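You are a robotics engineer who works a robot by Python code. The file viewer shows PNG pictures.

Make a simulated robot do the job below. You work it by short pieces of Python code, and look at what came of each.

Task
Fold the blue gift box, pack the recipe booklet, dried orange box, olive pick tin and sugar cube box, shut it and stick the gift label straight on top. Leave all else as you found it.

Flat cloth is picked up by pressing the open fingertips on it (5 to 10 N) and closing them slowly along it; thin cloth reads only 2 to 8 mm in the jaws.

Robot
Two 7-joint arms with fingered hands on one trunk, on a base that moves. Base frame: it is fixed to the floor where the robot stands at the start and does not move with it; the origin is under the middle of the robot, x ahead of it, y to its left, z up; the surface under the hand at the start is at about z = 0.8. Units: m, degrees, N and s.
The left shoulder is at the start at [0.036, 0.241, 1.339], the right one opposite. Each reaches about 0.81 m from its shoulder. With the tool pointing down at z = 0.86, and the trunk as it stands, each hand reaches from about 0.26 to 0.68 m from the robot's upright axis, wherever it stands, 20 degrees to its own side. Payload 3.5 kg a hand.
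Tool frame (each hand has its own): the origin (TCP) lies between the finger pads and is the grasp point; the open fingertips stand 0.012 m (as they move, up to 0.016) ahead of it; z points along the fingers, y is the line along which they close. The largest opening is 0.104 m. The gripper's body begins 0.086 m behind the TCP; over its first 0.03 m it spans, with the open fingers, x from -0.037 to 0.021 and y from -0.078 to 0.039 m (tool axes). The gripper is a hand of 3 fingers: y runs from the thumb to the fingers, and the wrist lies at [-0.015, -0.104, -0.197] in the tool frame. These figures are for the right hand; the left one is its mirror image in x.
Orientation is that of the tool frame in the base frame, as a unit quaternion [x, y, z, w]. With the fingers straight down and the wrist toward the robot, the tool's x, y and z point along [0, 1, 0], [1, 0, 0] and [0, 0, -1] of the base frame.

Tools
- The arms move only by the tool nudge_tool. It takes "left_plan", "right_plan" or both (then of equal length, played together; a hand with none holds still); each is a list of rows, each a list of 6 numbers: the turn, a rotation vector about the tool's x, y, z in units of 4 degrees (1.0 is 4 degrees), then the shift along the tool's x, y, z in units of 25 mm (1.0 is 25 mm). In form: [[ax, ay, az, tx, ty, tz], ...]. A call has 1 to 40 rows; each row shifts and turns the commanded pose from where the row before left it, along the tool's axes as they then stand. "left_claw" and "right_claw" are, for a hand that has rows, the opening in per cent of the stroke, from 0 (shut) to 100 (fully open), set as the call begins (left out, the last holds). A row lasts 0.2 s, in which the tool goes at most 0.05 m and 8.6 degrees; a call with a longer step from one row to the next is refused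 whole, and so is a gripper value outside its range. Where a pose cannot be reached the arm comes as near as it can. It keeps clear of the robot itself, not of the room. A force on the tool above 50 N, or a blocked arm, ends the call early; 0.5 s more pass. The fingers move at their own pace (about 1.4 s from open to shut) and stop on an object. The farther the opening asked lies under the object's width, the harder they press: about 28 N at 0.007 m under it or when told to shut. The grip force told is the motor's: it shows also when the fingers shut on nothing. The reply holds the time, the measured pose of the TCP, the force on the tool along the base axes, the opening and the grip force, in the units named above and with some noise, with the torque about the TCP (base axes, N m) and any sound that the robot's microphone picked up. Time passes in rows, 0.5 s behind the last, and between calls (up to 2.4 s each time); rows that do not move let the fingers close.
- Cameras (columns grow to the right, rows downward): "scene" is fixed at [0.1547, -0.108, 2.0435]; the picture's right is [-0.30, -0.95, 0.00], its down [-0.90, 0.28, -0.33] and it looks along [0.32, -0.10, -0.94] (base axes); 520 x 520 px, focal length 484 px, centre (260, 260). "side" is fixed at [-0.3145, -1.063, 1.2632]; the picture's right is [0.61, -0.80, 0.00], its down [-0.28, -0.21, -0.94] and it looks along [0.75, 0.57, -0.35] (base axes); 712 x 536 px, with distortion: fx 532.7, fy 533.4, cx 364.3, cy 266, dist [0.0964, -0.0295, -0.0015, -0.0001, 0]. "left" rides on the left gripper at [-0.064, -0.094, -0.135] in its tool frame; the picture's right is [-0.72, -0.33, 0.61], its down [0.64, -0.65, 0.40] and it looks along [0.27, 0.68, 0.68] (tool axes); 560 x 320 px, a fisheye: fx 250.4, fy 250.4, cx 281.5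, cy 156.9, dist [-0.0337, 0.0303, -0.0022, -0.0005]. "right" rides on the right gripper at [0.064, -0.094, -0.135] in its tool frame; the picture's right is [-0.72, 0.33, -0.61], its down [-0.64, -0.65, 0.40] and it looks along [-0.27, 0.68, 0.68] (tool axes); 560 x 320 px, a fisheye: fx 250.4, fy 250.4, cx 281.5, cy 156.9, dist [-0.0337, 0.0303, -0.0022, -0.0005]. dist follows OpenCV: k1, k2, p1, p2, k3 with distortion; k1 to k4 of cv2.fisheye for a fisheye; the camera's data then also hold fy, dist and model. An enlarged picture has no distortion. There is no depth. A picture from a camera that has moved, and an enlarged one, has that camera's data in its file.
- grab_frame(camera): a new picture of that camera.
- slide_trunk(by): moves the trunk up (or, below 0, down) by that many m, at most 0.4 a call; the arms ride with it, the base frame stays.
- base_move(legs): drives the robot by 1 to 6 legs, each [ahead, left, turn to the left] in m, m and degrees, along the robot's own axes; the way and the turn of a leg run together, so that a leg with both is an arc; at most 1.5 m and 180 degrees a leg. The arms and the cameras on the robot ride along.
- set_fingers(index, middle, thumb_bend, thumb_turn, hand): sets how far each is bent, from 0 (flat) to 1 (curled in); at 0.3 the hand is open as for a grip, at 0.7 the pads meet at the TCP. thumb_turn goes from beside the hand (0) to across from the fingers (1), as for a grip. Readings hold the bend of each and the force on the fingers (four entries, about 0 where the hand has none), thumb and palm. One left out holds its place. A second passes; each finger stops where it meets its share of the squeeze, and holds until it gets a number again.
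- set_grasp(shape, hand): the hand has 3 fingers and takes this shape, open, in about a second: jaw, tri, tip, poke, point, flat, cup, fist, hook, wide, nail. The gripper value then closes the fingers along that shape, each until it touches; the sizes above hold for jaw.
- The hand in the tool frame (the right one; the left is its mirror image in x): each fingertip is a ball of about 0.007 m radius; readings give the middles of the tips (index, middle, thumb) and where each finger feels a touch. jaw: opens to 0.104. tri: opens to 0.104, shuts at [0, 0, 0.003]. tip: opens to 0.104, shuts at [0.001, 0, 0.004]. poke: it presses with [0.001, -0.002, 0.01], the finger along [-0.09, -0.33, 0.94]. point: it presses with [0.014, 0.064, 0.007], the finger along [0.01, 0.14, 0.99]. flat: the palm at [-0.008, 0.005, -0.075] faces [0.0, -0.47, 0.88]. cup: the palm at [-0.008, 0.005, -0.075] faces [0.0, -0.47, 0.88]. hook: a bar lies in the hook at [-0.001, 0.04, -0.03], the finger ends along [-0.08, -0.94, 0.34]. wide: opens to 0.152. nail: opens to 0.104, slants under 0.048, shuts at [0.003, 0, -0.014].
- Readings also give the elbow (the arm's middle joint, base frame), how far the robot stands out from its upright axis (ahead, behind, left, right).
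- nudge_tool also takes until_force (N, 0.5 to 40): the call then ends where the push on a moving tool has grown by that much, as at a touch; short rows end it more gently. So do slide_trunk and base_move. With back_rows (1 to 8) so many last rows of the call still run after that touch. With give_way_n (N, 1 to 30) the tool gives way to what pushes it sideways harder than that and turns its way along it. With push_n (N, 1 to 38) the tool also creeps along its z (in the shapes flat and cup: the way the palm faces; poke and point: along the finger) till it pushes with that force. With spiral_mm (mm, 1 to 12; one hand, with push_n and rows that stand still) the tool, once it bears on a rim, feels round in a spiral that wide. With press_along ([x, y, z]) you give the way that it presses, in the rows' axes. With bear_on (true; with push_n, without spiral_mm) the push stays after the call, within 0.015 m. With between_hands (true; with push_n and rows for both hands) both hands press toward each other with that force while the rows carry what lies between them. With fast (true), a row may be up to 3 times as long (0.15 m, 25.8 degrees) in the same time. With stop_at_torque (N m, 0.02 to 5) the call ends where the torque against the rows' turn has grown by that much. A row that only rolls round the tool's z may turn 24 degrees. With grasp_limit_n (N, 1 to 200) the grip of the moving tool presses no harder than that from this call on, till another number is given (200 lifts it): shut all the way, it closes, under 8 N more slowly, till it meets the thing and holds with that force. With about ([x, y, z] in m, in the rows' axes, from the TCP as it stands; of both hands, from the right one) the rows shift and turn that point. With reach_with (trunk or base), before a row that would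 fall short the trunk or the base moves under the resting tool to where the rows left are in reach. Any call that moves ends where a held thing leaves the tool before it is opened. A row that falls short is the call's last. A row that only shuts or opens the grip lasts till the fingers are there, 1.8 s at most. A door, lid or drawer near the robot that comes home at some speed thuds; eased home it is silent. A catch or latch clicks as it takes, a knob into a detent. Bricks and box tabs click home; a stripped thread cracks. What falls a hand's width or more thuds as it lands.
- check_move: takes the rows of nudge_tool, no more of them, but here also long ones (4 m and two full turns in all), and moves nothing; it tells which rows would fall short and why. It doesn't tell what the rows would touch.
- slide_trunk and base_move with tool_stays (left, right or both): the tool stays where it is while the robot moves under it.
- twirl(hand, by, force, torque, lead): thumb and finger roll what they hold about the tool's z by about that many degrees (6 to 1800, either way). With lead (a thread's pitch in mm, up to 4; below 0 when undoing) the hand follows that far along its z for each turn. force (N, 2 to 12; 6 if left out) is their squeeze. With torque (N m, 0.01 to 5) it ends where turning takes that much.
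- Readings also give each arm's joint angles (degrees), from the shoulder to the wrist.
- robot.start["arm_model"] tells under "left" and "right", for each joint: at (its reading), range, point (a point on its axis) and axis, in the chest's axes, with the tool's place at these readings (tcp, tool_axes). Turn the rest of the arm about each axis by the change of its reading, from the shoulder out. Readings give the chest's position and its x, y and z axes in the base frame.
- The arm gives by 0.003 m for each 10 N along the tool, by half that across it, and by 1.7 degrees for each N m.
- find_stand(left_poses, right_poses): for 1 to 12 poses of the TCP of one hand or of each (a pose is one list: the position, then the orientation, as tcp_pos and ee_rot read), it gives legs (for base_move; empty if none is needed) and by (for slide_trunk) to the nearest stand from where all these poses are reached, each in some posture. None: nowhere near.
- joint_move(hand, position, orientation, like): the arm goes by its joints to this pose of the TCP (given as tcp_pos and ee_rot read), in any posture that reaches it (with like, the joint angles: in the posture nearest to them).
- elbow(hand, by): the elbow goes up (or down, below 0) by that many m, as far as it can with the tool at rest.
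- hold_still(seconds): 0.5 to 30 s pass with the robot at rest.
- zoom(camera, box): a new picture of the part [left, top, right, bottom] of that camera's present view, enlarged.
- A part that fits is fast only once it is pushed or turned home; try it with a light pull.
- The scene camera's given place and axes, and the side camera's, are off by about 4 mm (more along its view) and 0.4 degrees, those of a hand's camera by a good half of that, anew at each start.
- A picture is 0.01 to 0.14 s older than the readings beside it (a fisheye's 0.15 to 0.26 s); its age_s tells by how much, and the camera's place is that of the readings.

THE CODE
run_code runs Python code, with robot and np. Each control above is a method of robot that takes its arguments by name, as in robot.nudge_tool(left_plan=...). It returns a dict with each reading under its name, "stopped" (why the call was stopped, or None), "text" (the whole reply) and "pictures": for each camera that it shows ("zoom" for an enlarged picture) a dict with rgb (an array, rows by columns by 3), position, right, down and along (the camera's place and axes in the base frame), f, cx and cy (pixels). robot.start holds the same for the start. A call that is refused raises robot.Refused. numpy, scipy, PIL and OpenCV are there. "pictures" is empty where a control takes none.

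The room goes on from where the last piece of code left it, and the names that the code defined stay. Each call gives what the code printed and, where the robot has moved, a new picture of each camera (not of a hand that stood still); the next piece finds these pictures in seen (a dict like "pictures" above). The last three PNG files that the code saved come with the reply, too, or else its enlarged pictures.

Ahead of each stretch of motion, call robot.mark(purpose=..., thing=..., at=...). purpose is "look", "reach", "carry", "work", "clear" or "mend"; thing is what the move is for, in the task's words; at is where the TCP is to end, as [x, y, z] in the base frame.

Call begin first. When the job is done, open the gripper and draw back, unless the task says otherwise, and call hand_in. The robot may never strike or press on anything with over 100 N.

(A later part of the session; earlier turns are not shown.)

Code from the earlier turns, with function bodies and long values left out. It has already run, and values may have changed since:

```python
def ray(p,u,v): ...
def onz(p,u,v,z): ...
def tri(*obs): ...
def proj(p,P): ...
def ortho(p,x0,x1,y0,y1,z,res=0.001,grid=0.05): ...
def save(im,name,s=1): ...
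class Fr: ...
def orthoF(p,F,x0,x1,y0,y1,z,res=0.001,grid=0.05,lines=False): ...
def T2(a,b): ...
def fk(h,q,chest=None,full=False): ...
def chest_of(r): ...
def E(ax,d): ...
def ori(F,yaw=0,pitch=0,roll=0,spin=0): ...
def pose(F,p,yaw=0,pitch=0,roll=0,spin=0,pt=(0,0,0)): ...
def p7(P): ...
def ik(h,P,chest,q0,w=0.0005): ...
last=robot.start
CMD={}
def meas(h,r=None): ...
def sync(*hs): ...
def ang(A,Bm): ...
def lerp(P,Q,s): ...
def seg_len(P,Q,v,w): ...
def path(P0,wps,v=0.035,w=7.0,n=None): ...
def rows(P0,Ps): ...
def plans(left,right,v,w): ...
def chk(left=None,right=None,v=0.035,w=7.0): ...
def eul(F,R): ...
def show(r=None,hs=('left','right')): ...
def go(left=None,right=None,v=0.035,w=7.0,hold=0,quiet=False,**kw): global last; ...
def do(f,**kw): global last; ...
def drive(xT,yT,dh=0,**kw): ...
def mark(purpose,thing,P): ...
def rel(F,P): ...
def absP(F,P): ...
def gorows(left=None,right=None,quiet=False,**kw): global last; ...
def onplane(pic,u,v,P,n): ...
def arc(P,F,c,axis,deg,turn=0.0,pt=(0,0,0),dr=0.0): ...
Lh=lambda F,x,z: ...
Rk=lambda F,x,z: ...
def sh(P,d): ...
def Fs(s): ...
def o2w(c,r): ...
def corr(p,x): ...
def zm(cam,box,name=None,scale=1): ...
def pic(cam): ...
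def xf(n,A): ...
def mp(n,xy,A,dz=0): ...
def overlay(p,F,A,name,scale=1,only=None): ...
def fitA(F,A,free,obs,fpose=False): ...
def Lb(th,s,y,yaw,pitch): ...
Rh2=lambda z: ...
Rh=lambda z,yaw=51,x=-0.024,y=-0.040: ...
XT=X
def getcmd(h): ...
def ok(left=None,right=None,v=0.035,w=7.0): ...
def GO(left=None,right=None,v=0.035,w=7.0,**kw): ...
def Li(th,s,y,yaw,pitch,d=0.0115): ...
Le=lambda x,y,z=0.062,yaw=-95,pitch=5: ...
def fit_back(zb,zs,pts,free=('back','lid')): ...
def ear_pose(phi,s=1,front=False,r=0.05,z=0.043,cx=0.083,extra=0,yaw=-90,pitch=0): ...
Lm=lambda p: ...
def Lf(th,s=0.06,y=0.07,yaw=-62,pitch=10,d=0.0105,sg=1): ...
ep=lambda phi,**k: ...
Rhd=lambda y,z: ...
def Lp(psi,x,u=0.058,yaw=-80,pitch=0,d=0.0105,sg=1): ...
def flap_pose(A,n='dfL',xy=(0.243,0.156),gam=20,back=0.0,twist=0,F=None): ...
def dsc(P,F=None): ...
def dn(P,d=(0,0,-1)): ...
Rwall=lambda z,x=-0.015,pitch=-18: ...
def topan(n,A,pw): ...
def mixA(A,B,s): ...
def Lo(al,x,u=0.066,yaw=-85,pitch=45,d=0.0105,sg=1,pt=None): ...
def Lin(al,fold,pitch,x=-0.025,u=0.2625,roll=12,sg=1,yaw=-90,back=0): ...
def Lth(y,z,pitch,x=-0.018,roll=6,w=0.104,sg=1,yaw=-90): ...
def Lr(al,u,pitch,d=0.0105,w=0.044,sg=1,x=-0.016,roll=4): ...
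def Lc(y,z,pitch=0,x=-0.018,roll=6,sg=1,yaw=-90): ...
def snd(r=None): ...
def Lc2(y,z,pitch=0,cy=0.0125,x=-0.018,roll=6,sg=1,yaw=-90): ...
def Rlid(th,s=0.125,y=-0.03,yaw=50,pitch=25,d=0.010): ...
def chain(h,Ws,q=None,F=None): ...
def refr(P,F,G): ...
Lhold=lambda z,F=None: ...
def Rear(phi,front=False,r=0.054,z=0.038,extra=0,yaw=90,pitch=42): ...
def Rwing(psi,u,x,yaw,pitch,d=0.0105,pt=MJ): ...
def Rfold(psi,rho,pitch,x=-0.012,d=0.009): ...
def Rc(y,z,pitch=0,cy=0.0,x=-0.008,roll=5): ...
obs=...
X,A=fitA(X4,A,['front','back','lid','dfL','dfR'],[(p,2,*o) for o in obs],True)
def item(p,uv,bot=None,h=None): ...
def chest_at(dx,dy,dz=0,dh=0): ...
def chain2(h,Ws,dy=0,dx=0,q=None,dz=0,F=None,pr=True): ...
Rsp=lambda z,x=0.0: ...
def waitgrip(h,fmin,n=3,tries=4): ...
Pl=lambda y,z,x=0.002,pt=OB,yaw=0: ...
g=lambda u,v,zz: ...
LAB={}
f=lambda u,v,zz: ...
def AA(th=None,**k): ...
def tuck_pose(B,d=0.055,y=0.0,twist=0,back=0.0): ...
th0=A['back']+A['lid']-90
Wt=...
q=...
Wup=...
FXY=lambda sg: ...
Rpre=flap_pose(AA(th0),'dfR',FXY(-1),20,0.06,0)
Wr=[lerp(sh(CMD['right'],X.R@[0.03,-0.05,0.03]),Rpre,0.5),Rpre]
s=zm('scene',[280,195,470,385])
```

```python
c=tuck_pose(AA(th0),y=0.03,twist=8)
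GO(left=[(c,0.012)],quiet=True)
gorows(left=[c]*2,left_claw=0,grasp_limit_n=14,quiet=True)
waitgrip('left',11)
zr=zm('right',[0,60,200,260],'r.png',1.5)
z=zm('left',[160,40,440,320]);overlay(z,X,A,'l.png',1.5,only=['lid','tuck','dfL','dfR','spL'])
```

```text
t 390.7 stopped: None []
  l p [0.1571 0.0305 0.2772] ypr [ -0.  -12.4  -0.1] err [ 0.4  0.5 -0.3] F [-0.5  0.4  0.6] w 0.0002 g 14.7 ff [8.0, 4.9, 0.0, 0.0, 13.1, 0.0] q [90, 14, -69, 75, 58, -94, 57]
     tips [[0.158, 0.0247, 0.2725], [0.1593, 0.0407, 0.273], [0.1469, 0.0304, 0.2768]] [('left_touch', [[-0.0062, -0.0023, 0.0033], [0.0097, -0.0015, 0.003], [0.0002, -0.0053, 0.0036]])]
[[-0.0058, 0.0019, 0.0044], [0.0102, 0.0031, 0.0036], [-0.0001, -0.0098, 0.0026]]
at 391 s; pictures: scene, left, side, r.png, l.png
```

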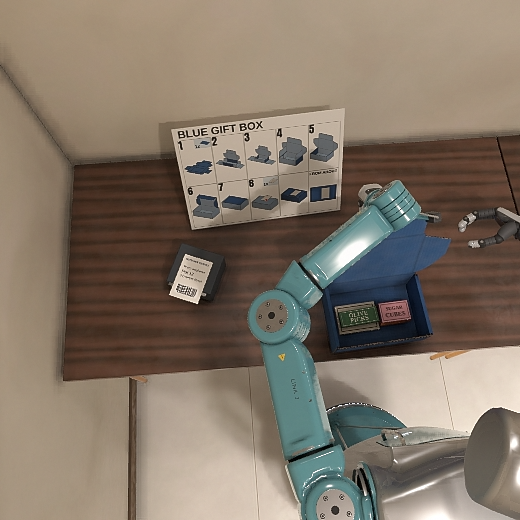

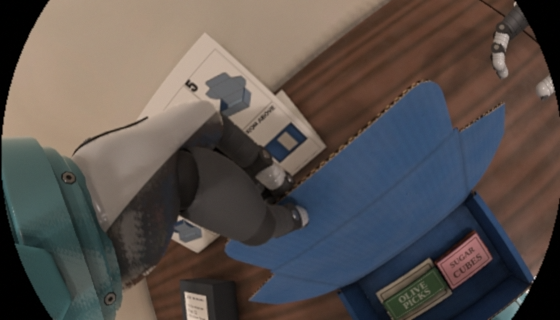

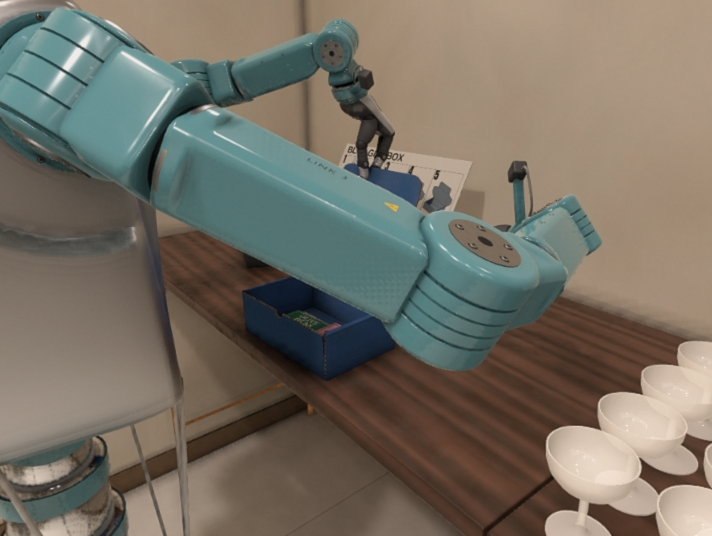

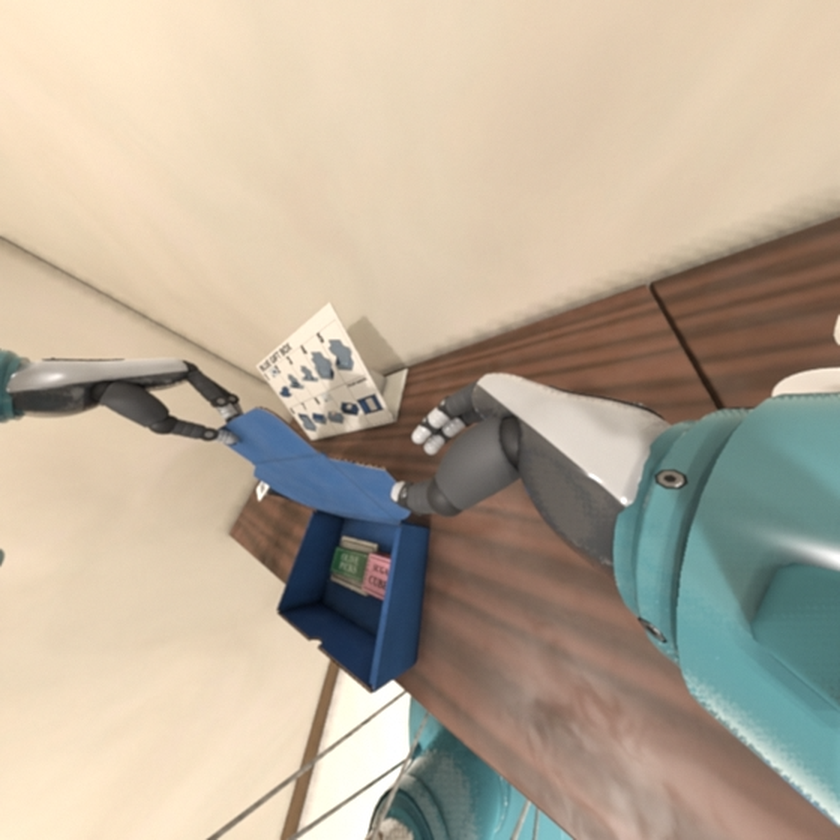

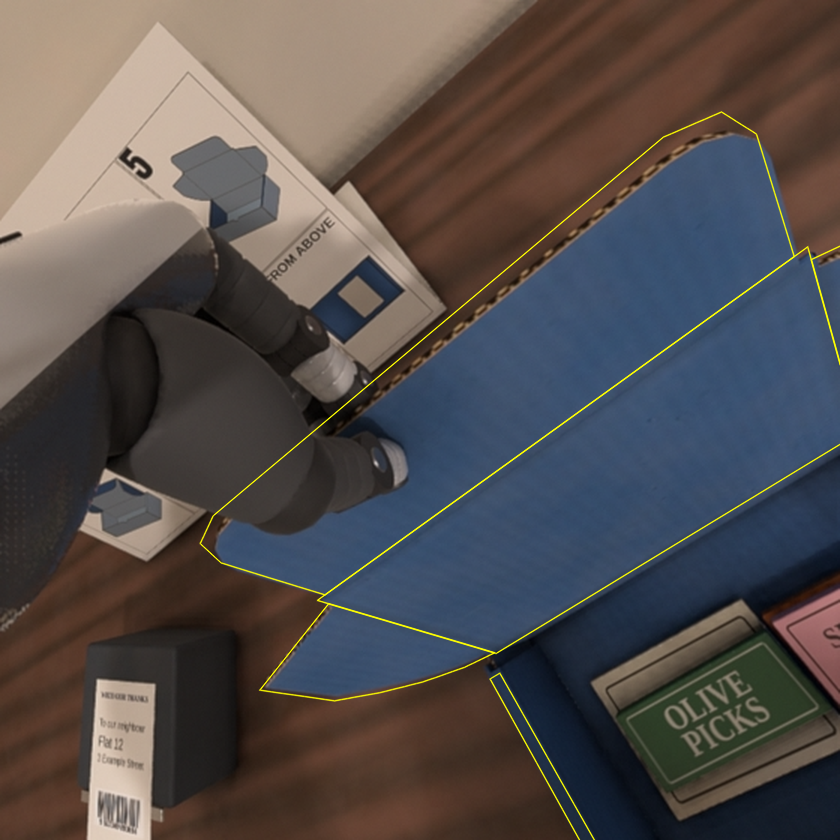

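```python
def TP(b,th,tw):
    P=tuck_pose(AA(th,tuck=b),y=0.03,twist=tw);return P[0]+P[1][:,1]*0.0037,P[1]
tk=lambda b:TP(b,np.interp(b,[4,30,115],[th0,th0,th0-7]),np.interp(b,[4,25,60,115],[4,8,0,-13]))
print(X.l(tk(4)[0]),X.l(CMD['left'][0]))
mark('work','tuck of the gift box lid',tk(114))
r=GO(left=[tk(b) for b in range(10,56,5)],w=6,hold=2)
z=zm('left',[160,40,440,320]);overlay(z,X,AA(th0-2,tuck=55),'l.png',1.5,only=['lid','tuck','dfL','dfR','spL'])
s=zm('scene',[280,195,470,385]);overlay(s,X,AA(th0-2,tuck=55),'s.png',1.6,only=['lid','tuck','dfL','dfR','front','spL','spR'])
```

```text
[0.15662217 0.03       0.27799321] [0.15661958 0.03       0.27747661]
t 392.9 stopped: None []
  l p [0.1136 0.0292 0.2782] ypr [ 0.4 34.3 -0.5] err [-0.  -0.8  5.1] F [ 0.4  1.7 11. ] w 0.0002 g 13.5 ff [9.9, 7.8, 0.1, 0.0, 13.3, 0.0] q [82, 25, -87, 120, 6, -99, 89]
     tips [[0.1191, 0.0232, 0.2772], [0.1196, 0.04, 0.2767], [0.1078, 0.0292, 0.2717]] [('left_touch', [[-0.0065, -0.0013, 0.0033], [0.011, -0.0007, 0.003], [0.0002, -0.0045, 0.0041]])]
at 393 s; pictures: scene, left, side, l.png, s.png
```

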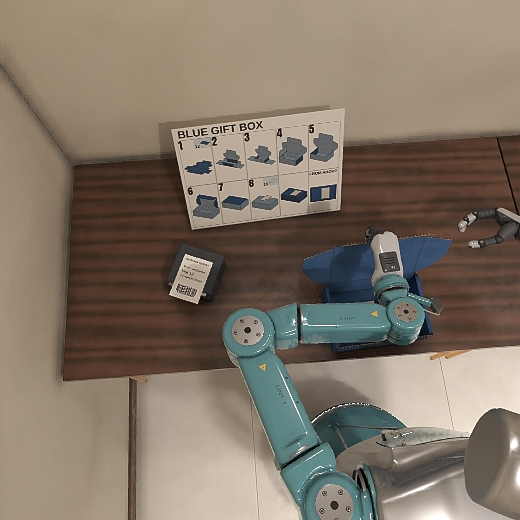

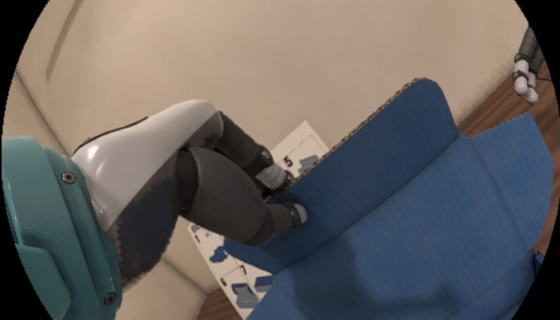

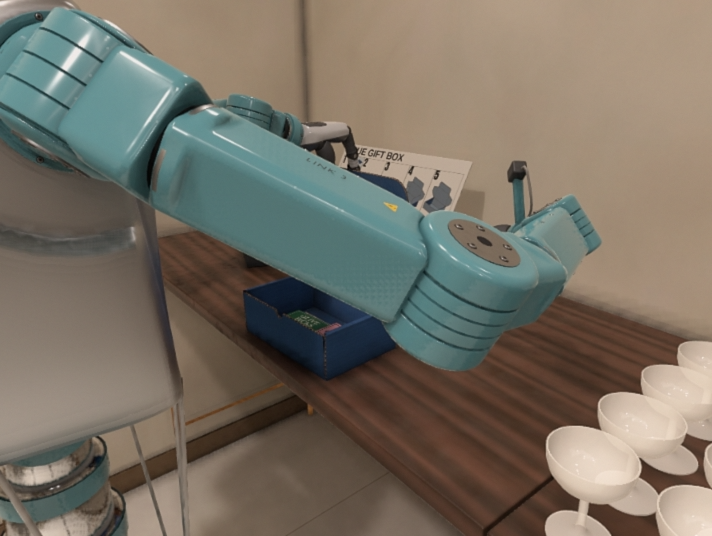

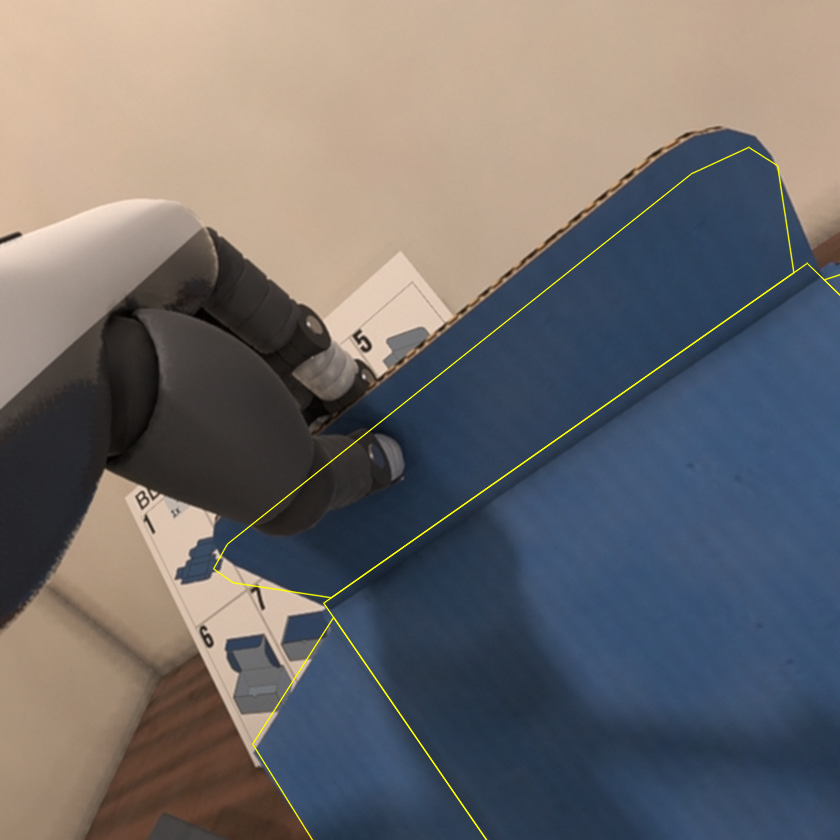

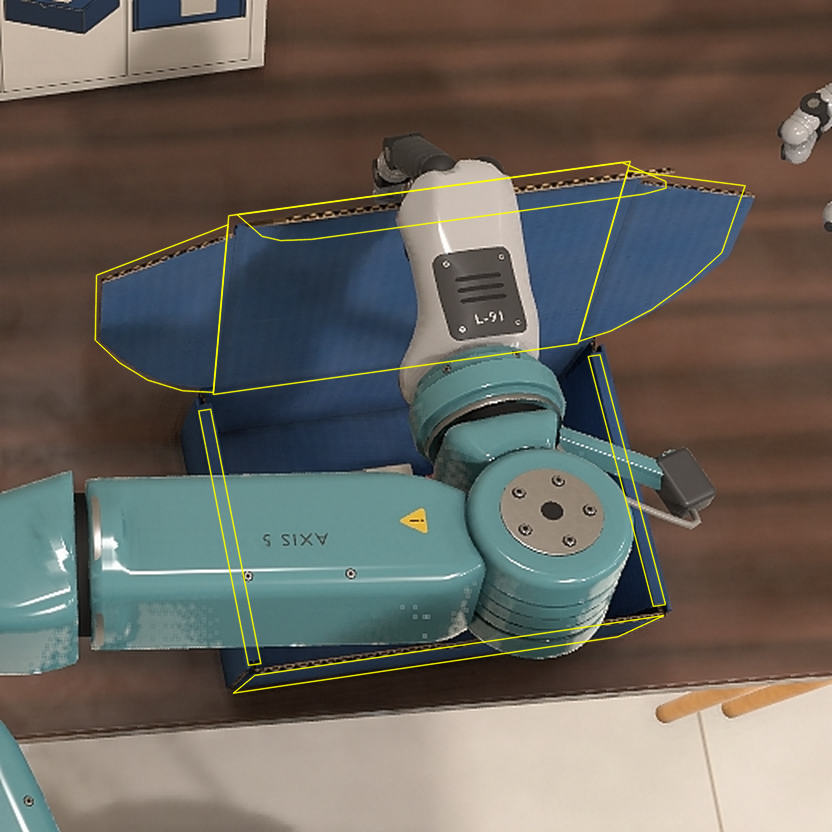

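```python
print([k for k in last if 'torque' in k]);print(X.R.T@np.array(last['left_ft_torque']))
obs=[(z,1.5,'lid',(0.309,0.1085),(331,603)),(z,1.5,'lid',(0.309,-0.1085),(828,266)),(z,1.5,'tuck',(0.384,-0.084),(690,138)),(z,1.5,'dfL',(0.2775,0.179),(255,747)),
(s,1.6,'dfL',(0.2775,0.179),(100,283)),(s,1.6,'dfR',(0.2775,-0.179),(753,196)),(s,1.6,'front',(-0.158,0.1165),(255,672)),(s,1.6,'front',(-0.158,-0.1165),(664,612))]
X1,A1=fitA(X,AA(th0,tuck=45),['lid','tuck','rock','back'],obs,True)
sd=zm('side',[230,260,410,390]);overlay(sd,X,A,'sd.png',1.3,only=['front','spL','spR','outR'])
```

```text
['left_torque', 'right_torque']
Traceback (most recent call last):
  File "code162", line 1, in <module>
    print([k for k in last if 'torque' in k]);print(X.R.T@np.array(last['left_ft_torque']))
                                                                   ~~~~^^^^^^^^^^^^^^^^^^
KeyError: 'left_ft_torque'
at 393 s; pictures: none, as the robot has not moved
```

```python
print(X.R.T@np.array(last['left_torque']))
obs=[(z,1.5,'lid',(0.309,0.1085),(331,603)),(z,1.5,'lid',(0.309,-0.1085),(828,266)),(z,1.5,'tuck',(0.384,-0.084),(690,138)),(z,1.5,'dfL',(0.2775,0.179),(255,747)),
(s,1.6,'dfL',(0.2775,0.179),(100,283)),(s,1.6,'dfR',(0.2775,-0.179),(753,196)),(s,1.6,'front',(-0.158,0.1165),(255,672)),(s,1.6,'front',(-0.158,-0.1165),(664,612))]
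X1,A1=fitA(X,AA(th0,tuck=45),['lid','tuck','back'],obs,True)
sd=zm('side',[230,260,410,390]);overlay(sd,X,A,'sd.png',1.3,only=['front','spL','spR','outR'])
```

```text
[ 0.05917173  0.0099351  -0.02      ]
{'lid': np.float64(-24.8), 'tuck': np.float64(47.3), 'back': np.float64(92.0)} [ 1.6 -2.1 -0.5] res mm [1.7 1.7 2.8 0.9 2.  0.1 1.2 1.1]
at 393 s; pictures: sd.png
```

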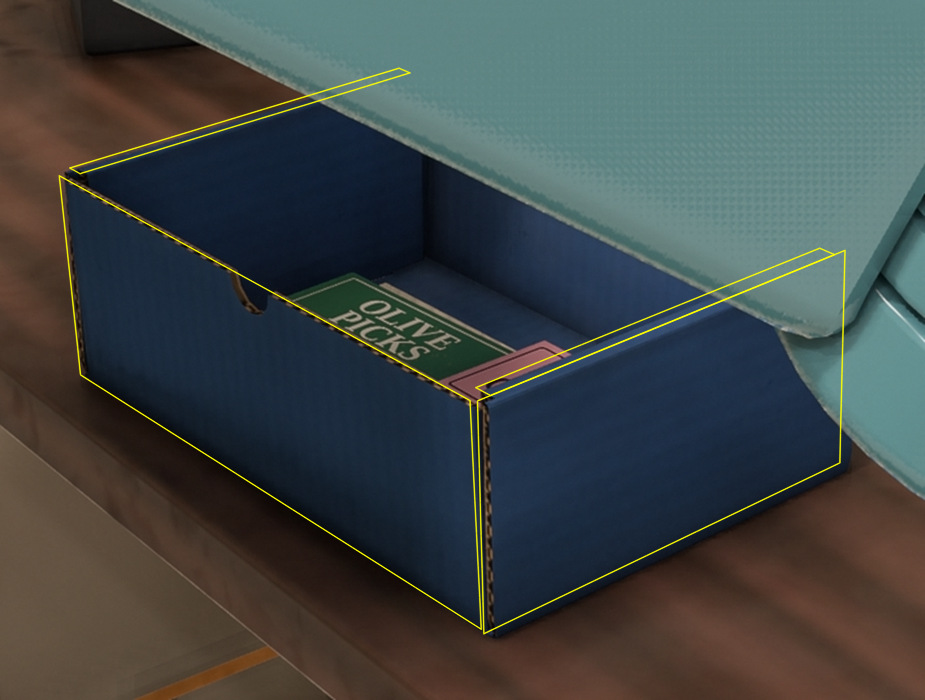

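```python
r=GO(left=[tk(b) for b in range(61,117,5)],w=6.5,hold=2)
print(X.R.T@np.array(last['left_torque']))
B=AA(th0-7,tuck=116)
z=zm('left',[160,0,480,320]);overlay(z,X,B,'l.png',1.5,only=['lid','tuck','dfL','dfR','spL'])
s=zm('scene',[280,195,470,385]);overlay(s,X,B,'s.png',1.6,only=['lid','tuck','dfL','dfR','front','spL','spR'])
```

```text
t 394.8 stopped: None []
  l p [0.0954 0.0286 0.2269] ypr [ 0.8 76.4 -1. ] err [-0.2 -1.4  3.9] F [-0.5 -1.   4.7] w 0.0002 g 14.4 ff [9.5, 7.9, 0.0, 0.0, 13.0, 0.0] q [63, 21, -107, 103, -59, -103, 104]
     tips [[0.1, 0.0248, 0.2281], [0.0996, 0.041, 0.2279], [0.0955, 0.0285, 0.2172]] [('left_touch', [[-0.0035, -0.001, 0.0041], [0.0121, -0.0017, 0.0051], [-0.0007, -0.0049, 0.0026]])]
[ 0.04448852 -0.08379004  0.01      ]
at 395 s; pictures: scene, left, side, l.png, s.png
```

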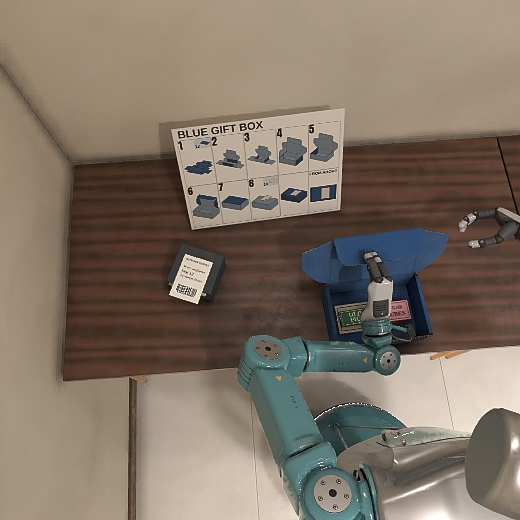

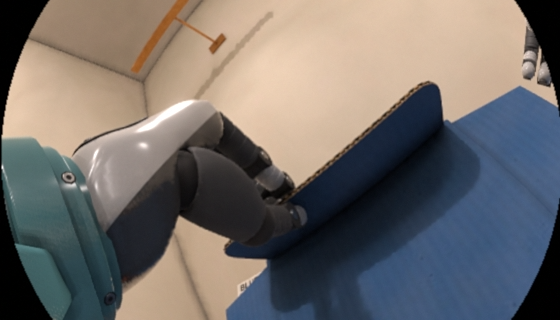

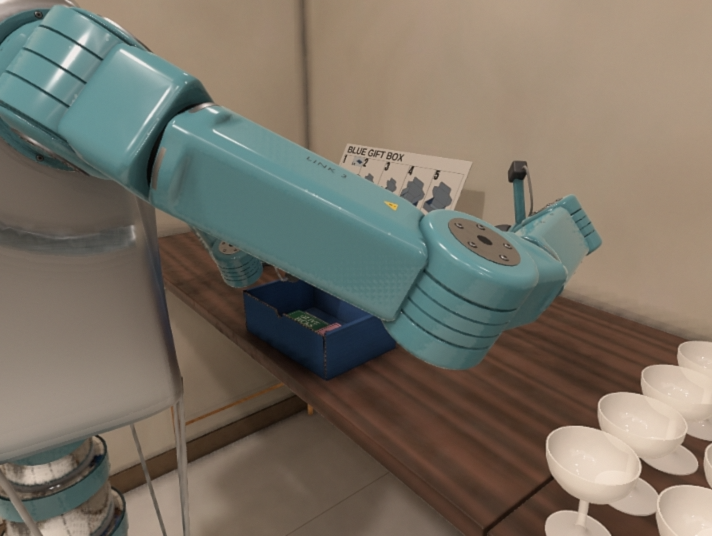

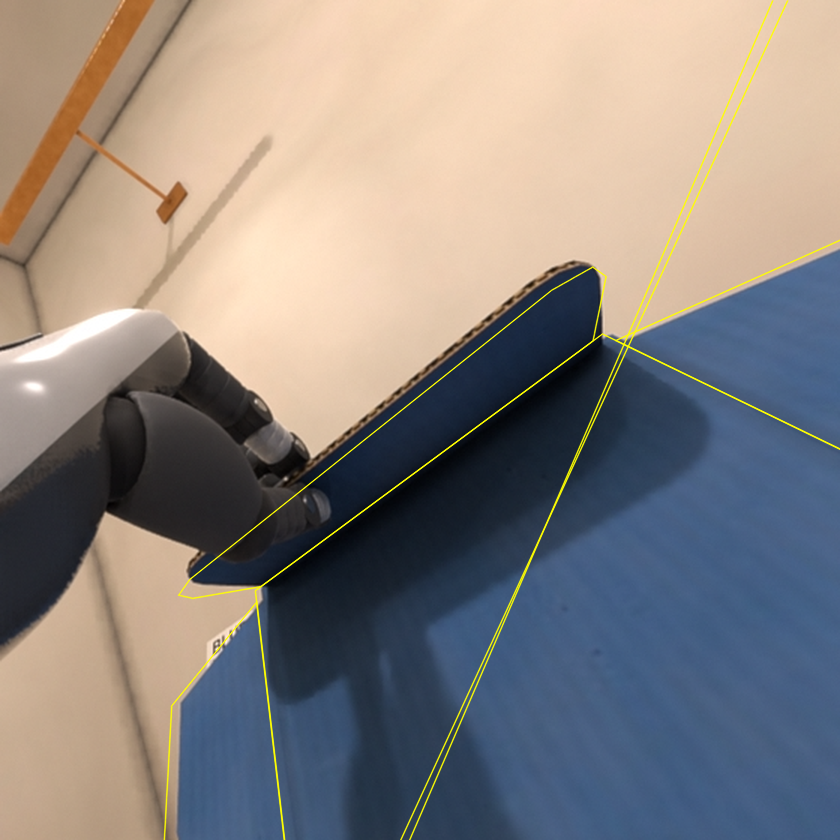

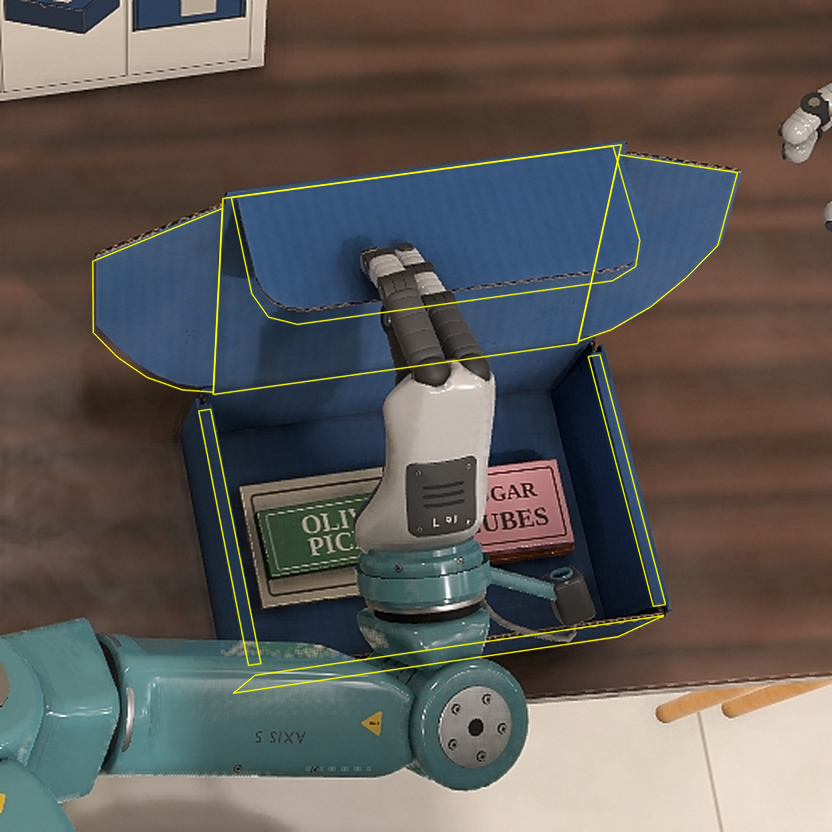

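```python
obs=[(s,1.6,'dfL',(0.2775,0.179),(94,260)),(s,1.6,'dfR',(0.2775,-0.179),(740,172)),(s,1.6,'tuck',(0.384,0.084),(295,310)),(s,1.6,'tuck',(0.384,-0.084),(612,268)),(z,1.5,'lid',(0.309,0.1085),(260,588)),(z,1.5,'lid',(0.309,-0.1085),(607,335)),(z,1.5,'tuck',(0.384,-0.084),(552,272))]
X1,A1=fitA(X,B,['lid','tuck'],obs,True)
Lpre=flap_pose(AA(th0),'dfL',FXY(1),20,0.055,0)
P1=tk(76);P2=sh(P1,-P1[1][:,2]*0.05)
mid=lerp(P2,Lpre,0.5);mid=(X.w([0.045,0.17,0.285]),mid[1])
mid2=lerp(P2,Lpre,0.85);mid2=(X.w([0.095,0.228,0.225]),mid2[1])
W=[tk(106),tk(96),tk(86),P1,(P2,0.025),mid,mid2,(Lpre,0.025)]
chain('left',W)
mark('clear','tuck of the gift box lid',P2)
gorows(left=[CMD['left']],left_claw=40,quiet=True) if 0 else None
print(ok(left=W))
```

```text
{'lid': np.float64(-24.9), 'tuck': np.float64(111.8)} [-0.4 -1.1 -0.2] res mm [1.9 1.4 3.1 2.8 1.6 0.4 3.5]
[0.096 0.03  0.233] [  65.   23. -104.  110.  -50. -101.  100.] 0.0 0.0 [[-0.11, 0.31, 0.28], [-0.13, 0.05, 0.21]]
[0.097 0.03  0.242] [  67.   24. -100.  116.  -42. -101.   95.] 0.0 0.0 [[-0.1, 0.32, 0.29], [-0.13, 0.05, 0.24]]
[0.099 0.03  0.251] [  69.   25.  -96.  119.  -32. -100.   92.] 0.0 0.0 [[-0.1, 0.32, 0.3], [-0.12, 0.05, 0.28]]
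[0.103 0.03  0.259] [ 70.  25. -91. 121. -21. -99.  88.] 0.0 0.0 [[-0.09, 0.32, 0.31], [-0.11, 0.05, 0.31]]
[0.065 0.03  0.293] [  72.   24.  -89.  130.  -20. -109.   84.] 0.0 0.0 [[-0.09, 0.32, 0.32], [-0.15, 0.05, 0.35]]
[0.045 0.17  0.285] [ 71.  76. -72. 142.  28. -53. 108.] 0.0 0.0 [[-0.25, 0.52, 0.4], [-0.12, 0.27, 0.4]]
[0.095 0.228 0.225] [ 47.  74. -53. 106. 103. -28.  48.] 0.0 0.0 [[-0.26, 0.52, 0.37], [-0.01, 0.39, 0.33]]
[0.124 0.213 0.194] [ 44.  60. -47.  88. 119. -40.  34.] 0.0 0.0 [[-0.22, 0.48, 0.32], [0.04, 0.4, 0.28]]
True
at 395 s; pictures: scene, side
```

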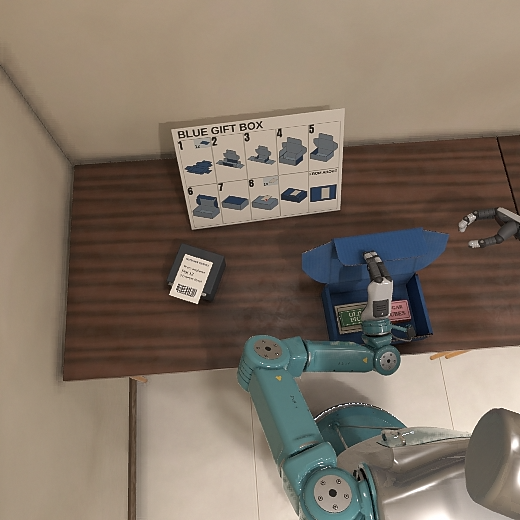

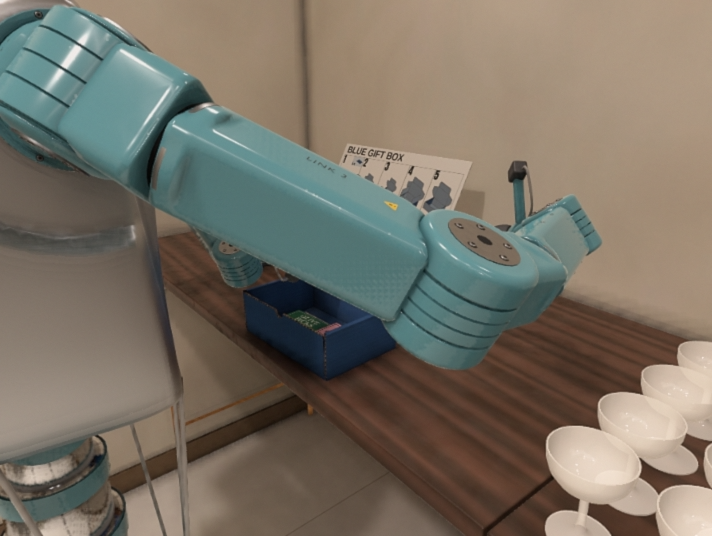

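```python
P2=sh(P1,-P1[1][:,2]*0.062)
mid=(X.w([0.062,0.145,0.30]),lerp(P2,Lpre,0.42)[1])
mid2=(X.w([0.105,0.225,0.24]),lerp(P2,Lpre,0.85)[1])
W=[tk(106),tk(96),tk(86),P1,(P2,0.025),mid,mid2,(Lpre,0.025)]
chain('left',W[4:])
r=GO(left=W,left_claw=40,w=7.5)
s=zm('scene',[280,195,470,385]);overlay(s,X,AA(th0,tuck=56),'s.png',1.6,only=['lid','tuck','dfL','dfR','front','spL','spR'])
zl=zm('left',[260,60,520,320]);overlay(zl,X,AA(th0,tuck=56),'l.png',1.5,only=['lid','tuck','dfL'])
zr=zm('right',[60,60,320,320]);overlay(zr,X,AA(th0,tuck=56),'r.png',1.5,only=['lid','tuck','dfR'])
```

```text
[0.056 0.03  0.301] [  72.   23.  -88.  132.  -20. -111.   82.] 0.0 0.0 [[-0.09, 0.31, 0.32], [-0.16, 0.05, 0.35]]
[0.062 0.145 0.3  ] [ 65.  65. -62. 141.  24. -67. 101.] 0.0 0.0 [[-0.2, 0.49, 0.37], [-0.11, 0.23, 0.41]]
[0.105 0.225 0.24 ] [ 39.  69. -38. 105.  96. -36.  51.] 0.0 0.0 [[-0.26, 0.51, 0.35], [-0.0, 0.39, 0.35]]
[0.124 0.213 0.194] [ 37.  56. -35.  88. 110. -45.  37.] 0.0 0.0 [[-0.23, 0.47, 0.3], [0.04, 0.4, 0.28]]
t 399.1 stopped: None []
  l p [0.1248 0.2118 0.1938] ypr [  1.4 -20.3 -69.5] err [ 0.5 -0.7 -0.6] F [ 0.2  0.1 -0.3] w 0.042 g 0.1 ff [0.1, 0.0, 0.0, 0.0, 0.0, 0.0] q [48, 62, -53, 88, 122, -38, 32]
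     tips [[0.1526, 0.2067, 0.1885], [0.1468, 0.2119, 0.1724], [0.0977, 0.2082, 0.2024]] []
at 399 s; pictures: scene, left, side, s.png, l.png, r.png
```

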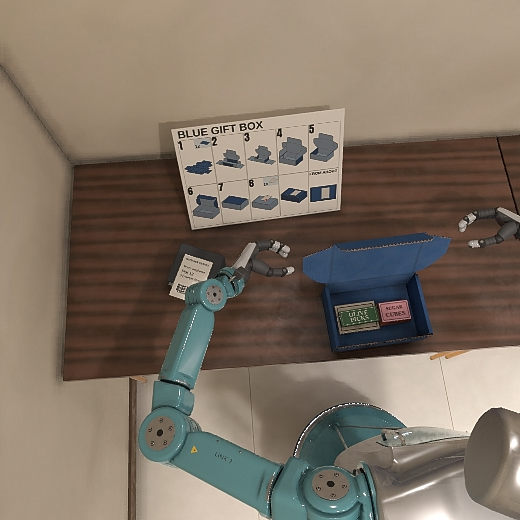

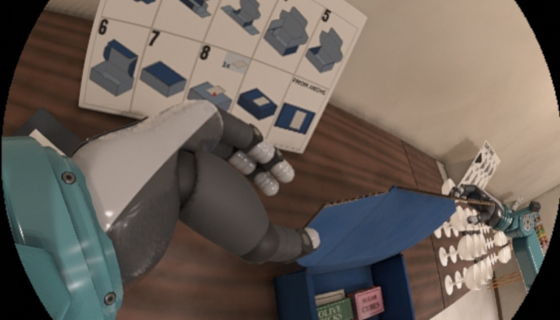

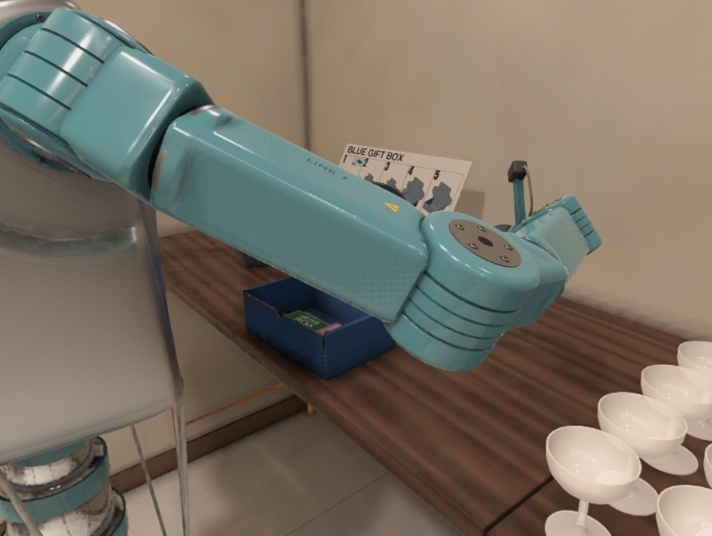

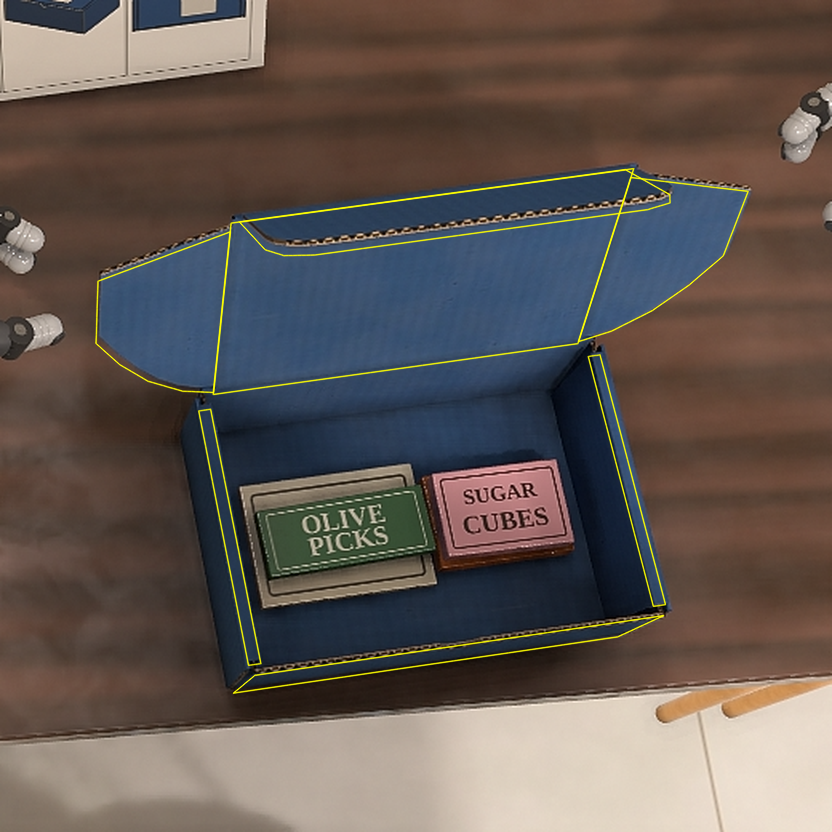

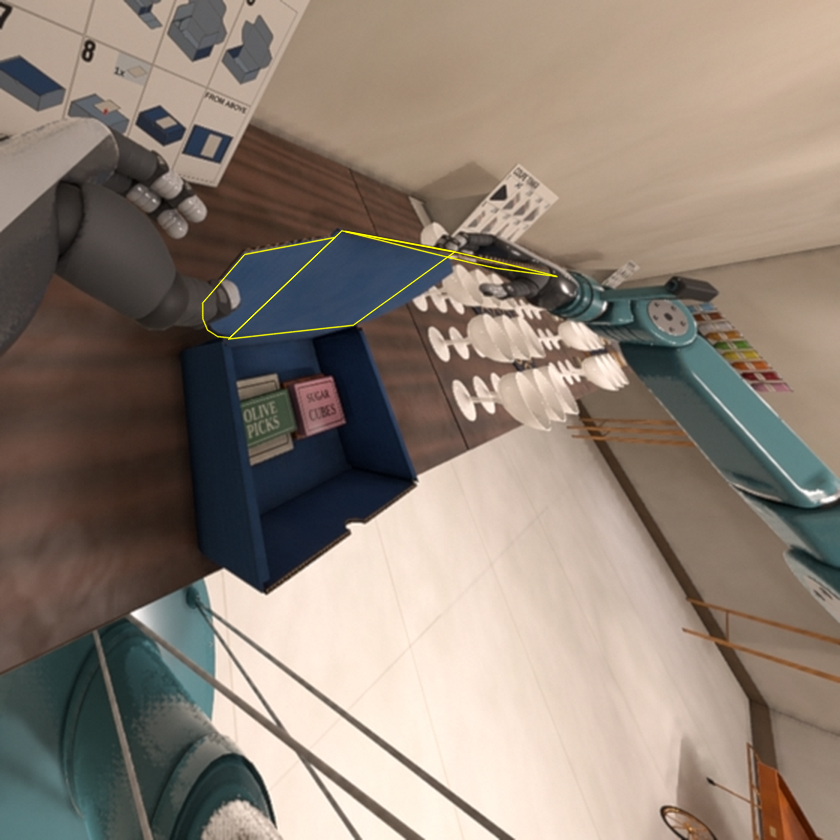

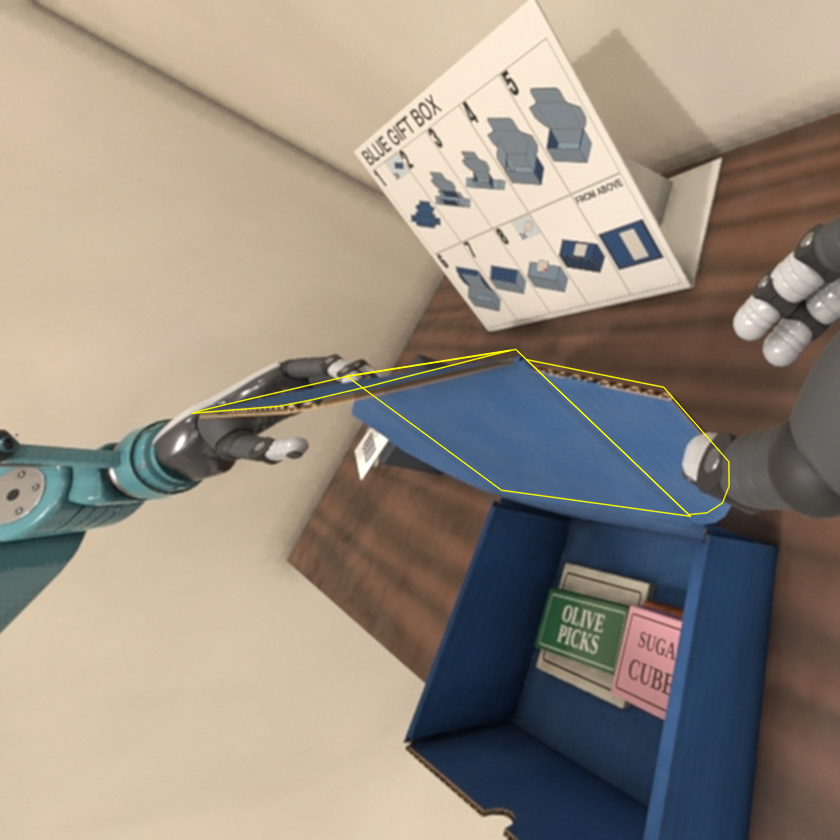

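```python
obs=[(s,1.6,'dfL',(0.2775,0.179),(100,276)),(s,1.6,'dfR',(0.2775,-0.179),(750,189)),(s,1.6,'tuck',(0.384,0.084),(288,245)),(s,1.6,'tuck',(0.384,-0.084),(645,201)),
(s,1.6,'front',(-0.158,0.1165),(255,671)),(s,1.6,'front',(-0.158,-0.1165),(663,613)),(s,1.6,'dfL',(0.223,0.179),(98,339)),(s,1.6,'dfR',(0.223,-0.179),(725,255)),
(zl,1.5,'lid',(0.309,0.1085),(342,231)),(zl,1.5,'dfL',(0.2775,0.179),(246,254)),(zl,1.5,'lid',(0.157,0.1085),(230,337)),(zl,1.5,'front',(-0.158,0.1165),(266,588)),(zl,1.5,'front',(-0.158,-0.1165),(414,481))]
X1,A1=fitA(X,AA(th0,tuck=52),['lid','tuck','back','dfL','dfR'],obs,True)
obr=[(zr,1.5,'lid',(0.309,-0.1085),(519,357)),(zr,1.5,'dfR',(0.2775,-0.179),(669,399)),(zr,1.5,'lid',(0.157,-0.1085),(703,531)),(zr,1.5,'lid',(0.157,0.1085),(503,500)),(zr,1.5,'front',(-0.158,0.1165),(411,744))]
for p,k,n,xy,uv in obr:
    o,d=ray(p,uv[0]/k,uv[1]/k);v=X1.w(mp(n,xy,A1))-o;print(X.R.T@(d*(v@d)-v)*1000,np.linalg.norm(v))
print(X.l(zr['position']),X.l(meas('right')[0]+meas('right')[1]@[0.064,-0.094,-0.135]))
ft=np.array(last['right_fingertips']);P,R=meas('right');print(proj(zr,(P+ft@R.T))*1.5)
print(proj(s,(P+ft@R.T))*1.6);P,R=meas('left');print(proj(s,(P+np.array(last['left_fingertips'])@R.T))*1.6)
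```

```text
{'lid': np.float64(-18.7), 'tuck': np.float64(54.1), 'back': np.float64(88.1), 'dfL': np.float64(1.7), 'dfR': np.float64(2.4)} [ 3.7 -0.2  0.1] res mm [ 2.1  1.3 12.2  1.   1.7  2.7  2.   1.   2.5  1.7  1.9  4.3  0.8]
[-5.0778361  -0.02623005 -2.83940121] 0.24708772497415754
[-4.35295028 -1.97880027 -3.50566843] 0.20280497202837328
[-8.43629501 -7.24665383 -5.98458939] 0.327548095099007
[-8.63837036 -2.21256527 -3.84506775] 0.49712920396578053
[-6.91218993 -5.42513279 -5.03621534] 0.5250309919709902
[ 0.07322284 -0.3223449   0.3289    ] [ 0.07337666 -0.3227752   0.32829179]
[[746.4515737  316.35231829]
 [774.94656552 339.9153313 ]
 [702.78226504 451.86769147]]
[[790.25921931 136.32539164]
 [791.95359246 153.33472502]
 [834.55278389 221.16632934]]
[[ 36.69205325 240.61396124]
 [ 27.35800125 262.00273398]
 [ 52.37057769 328.8483845 ]]
at 399 s; pictures: none, as the robot has not moved
```

```python
obs2=[o for o in obs if o[4]!=(288,245)]
X1,A1=fitA(X,AA(th0,tuck=52),['lid','tuck','back'],obs2,True)
X=X1;FR=X;A=A1;th0=A['back']+A['lid']-90;print(th0,XT.l(X.w([0,0,0])),X.deg-XT.deg)
HS=(('left','dfL',1),('right','dfR',-1))
def FP(h,phi,th=None,tw=0,back=0,off=0.0):
    _,n,sg=HS[0 if h=='left' else 1]
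    P=flap_pose(AA(th0 if th is None else th,df=phi),n,FXY(sg),20,back,tw);return P[0]+P[1][:,1]*off,P[1]
mark('reach','dust flaps of the gift box',FP('left',0))
r=GO(left=[(FP('left',0,off=0.002),0.02)],right=[(FP('right',0,off=0.0),0.02)],quiet=True)
gorows(left=[CMD['left']]*2,right=[CMD['right']]*2,left_claw=0,right_claw=0,grasp_limit_n=14,quiet=True)
for i in range(3):
    if min(last['left_gripper_force'],last['right_gripper_force'])>11: break
    gorows(left=[CMD['left']]*2,right=[CMD['right']]*2,quiet=True)
show()
s=zm('scene',[280,195,470,385]);overlay(s,X,A,'s.png',1.6,only=['lid','tuck','dfL','dfR','front','spL','spR'])
zl=zm('left',[220,100,440,320]);overlay(zl,X,A,'l.png',1.5,only=['lid','tuck','dfL'])
zr=zm('right',[120,100,340,320]);overlay(zr,X,A,'r.png',1.5,only=['lid','tuck','dfR'])
```

```text
{'lid': np.float64(-18.9), 'tuck': np.float64(53.6), 'back': np.float64(88.5)} [ 3.6 -1.4 -0.1] res mm [1.  0.4 2.2 1.9 2.2 0.8 0.4 1.4 1.2 0.7 3.6 1.1]
-20.359134084672448 [0.06111775 0.14054817 0.        ] 3.6295167034897986
t 403.1 stopped: None []
  l p [0.1197 0.1606 0.1758] ypr [  0.1 -20.4 -70.1] err [ 0.9 -0.2  0.4] F [-0.9 -3.2 -0.1] w 0.0 g 14.3 ff [7.2, 5.1, 0.0, 0.1, 12.5, 0.1] q [49, 57, -57, 90, 115, -32, 38]
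     tips [[0.1269, 0.1556, 0.1781], [0.1216, 0.1595, 0.163], [0.1122, 0.1582, 0.1774]] [('left_touch', [[-0.0054, 0.0015, 0.0034], [0.0093, 0.0015, 0.0042], [-0.0002, -0.0013, 0.0038]])]
  r p [ 0.1171 -0.1613  0.1762] ypr [ -0.1 -20.2  69.9] err [ 0.2 -0.4  0.1] F [ 0.3  2.  -0.8] w 0.0002 g 13.7 ff [6.7, 5.5, 0.0, 0.0, 11.6, 0.0] q [54, 46, -59, 83, 112, -38, 37]
     tips [[0.1241, -0.1569, 0.1791], [0.1174, -0.1614, 0.1631], [0.1097, -0.1584, 0.1783]] [('right_touch', [[0.0054, 0.0013, 0.0031], [-0.0097, 0.0006, 0.0043], [0.0003, -0.0021, 0.0027]])]
at 403 s; pictures: scene, right, left, side, s.png, l.png, r.png
```

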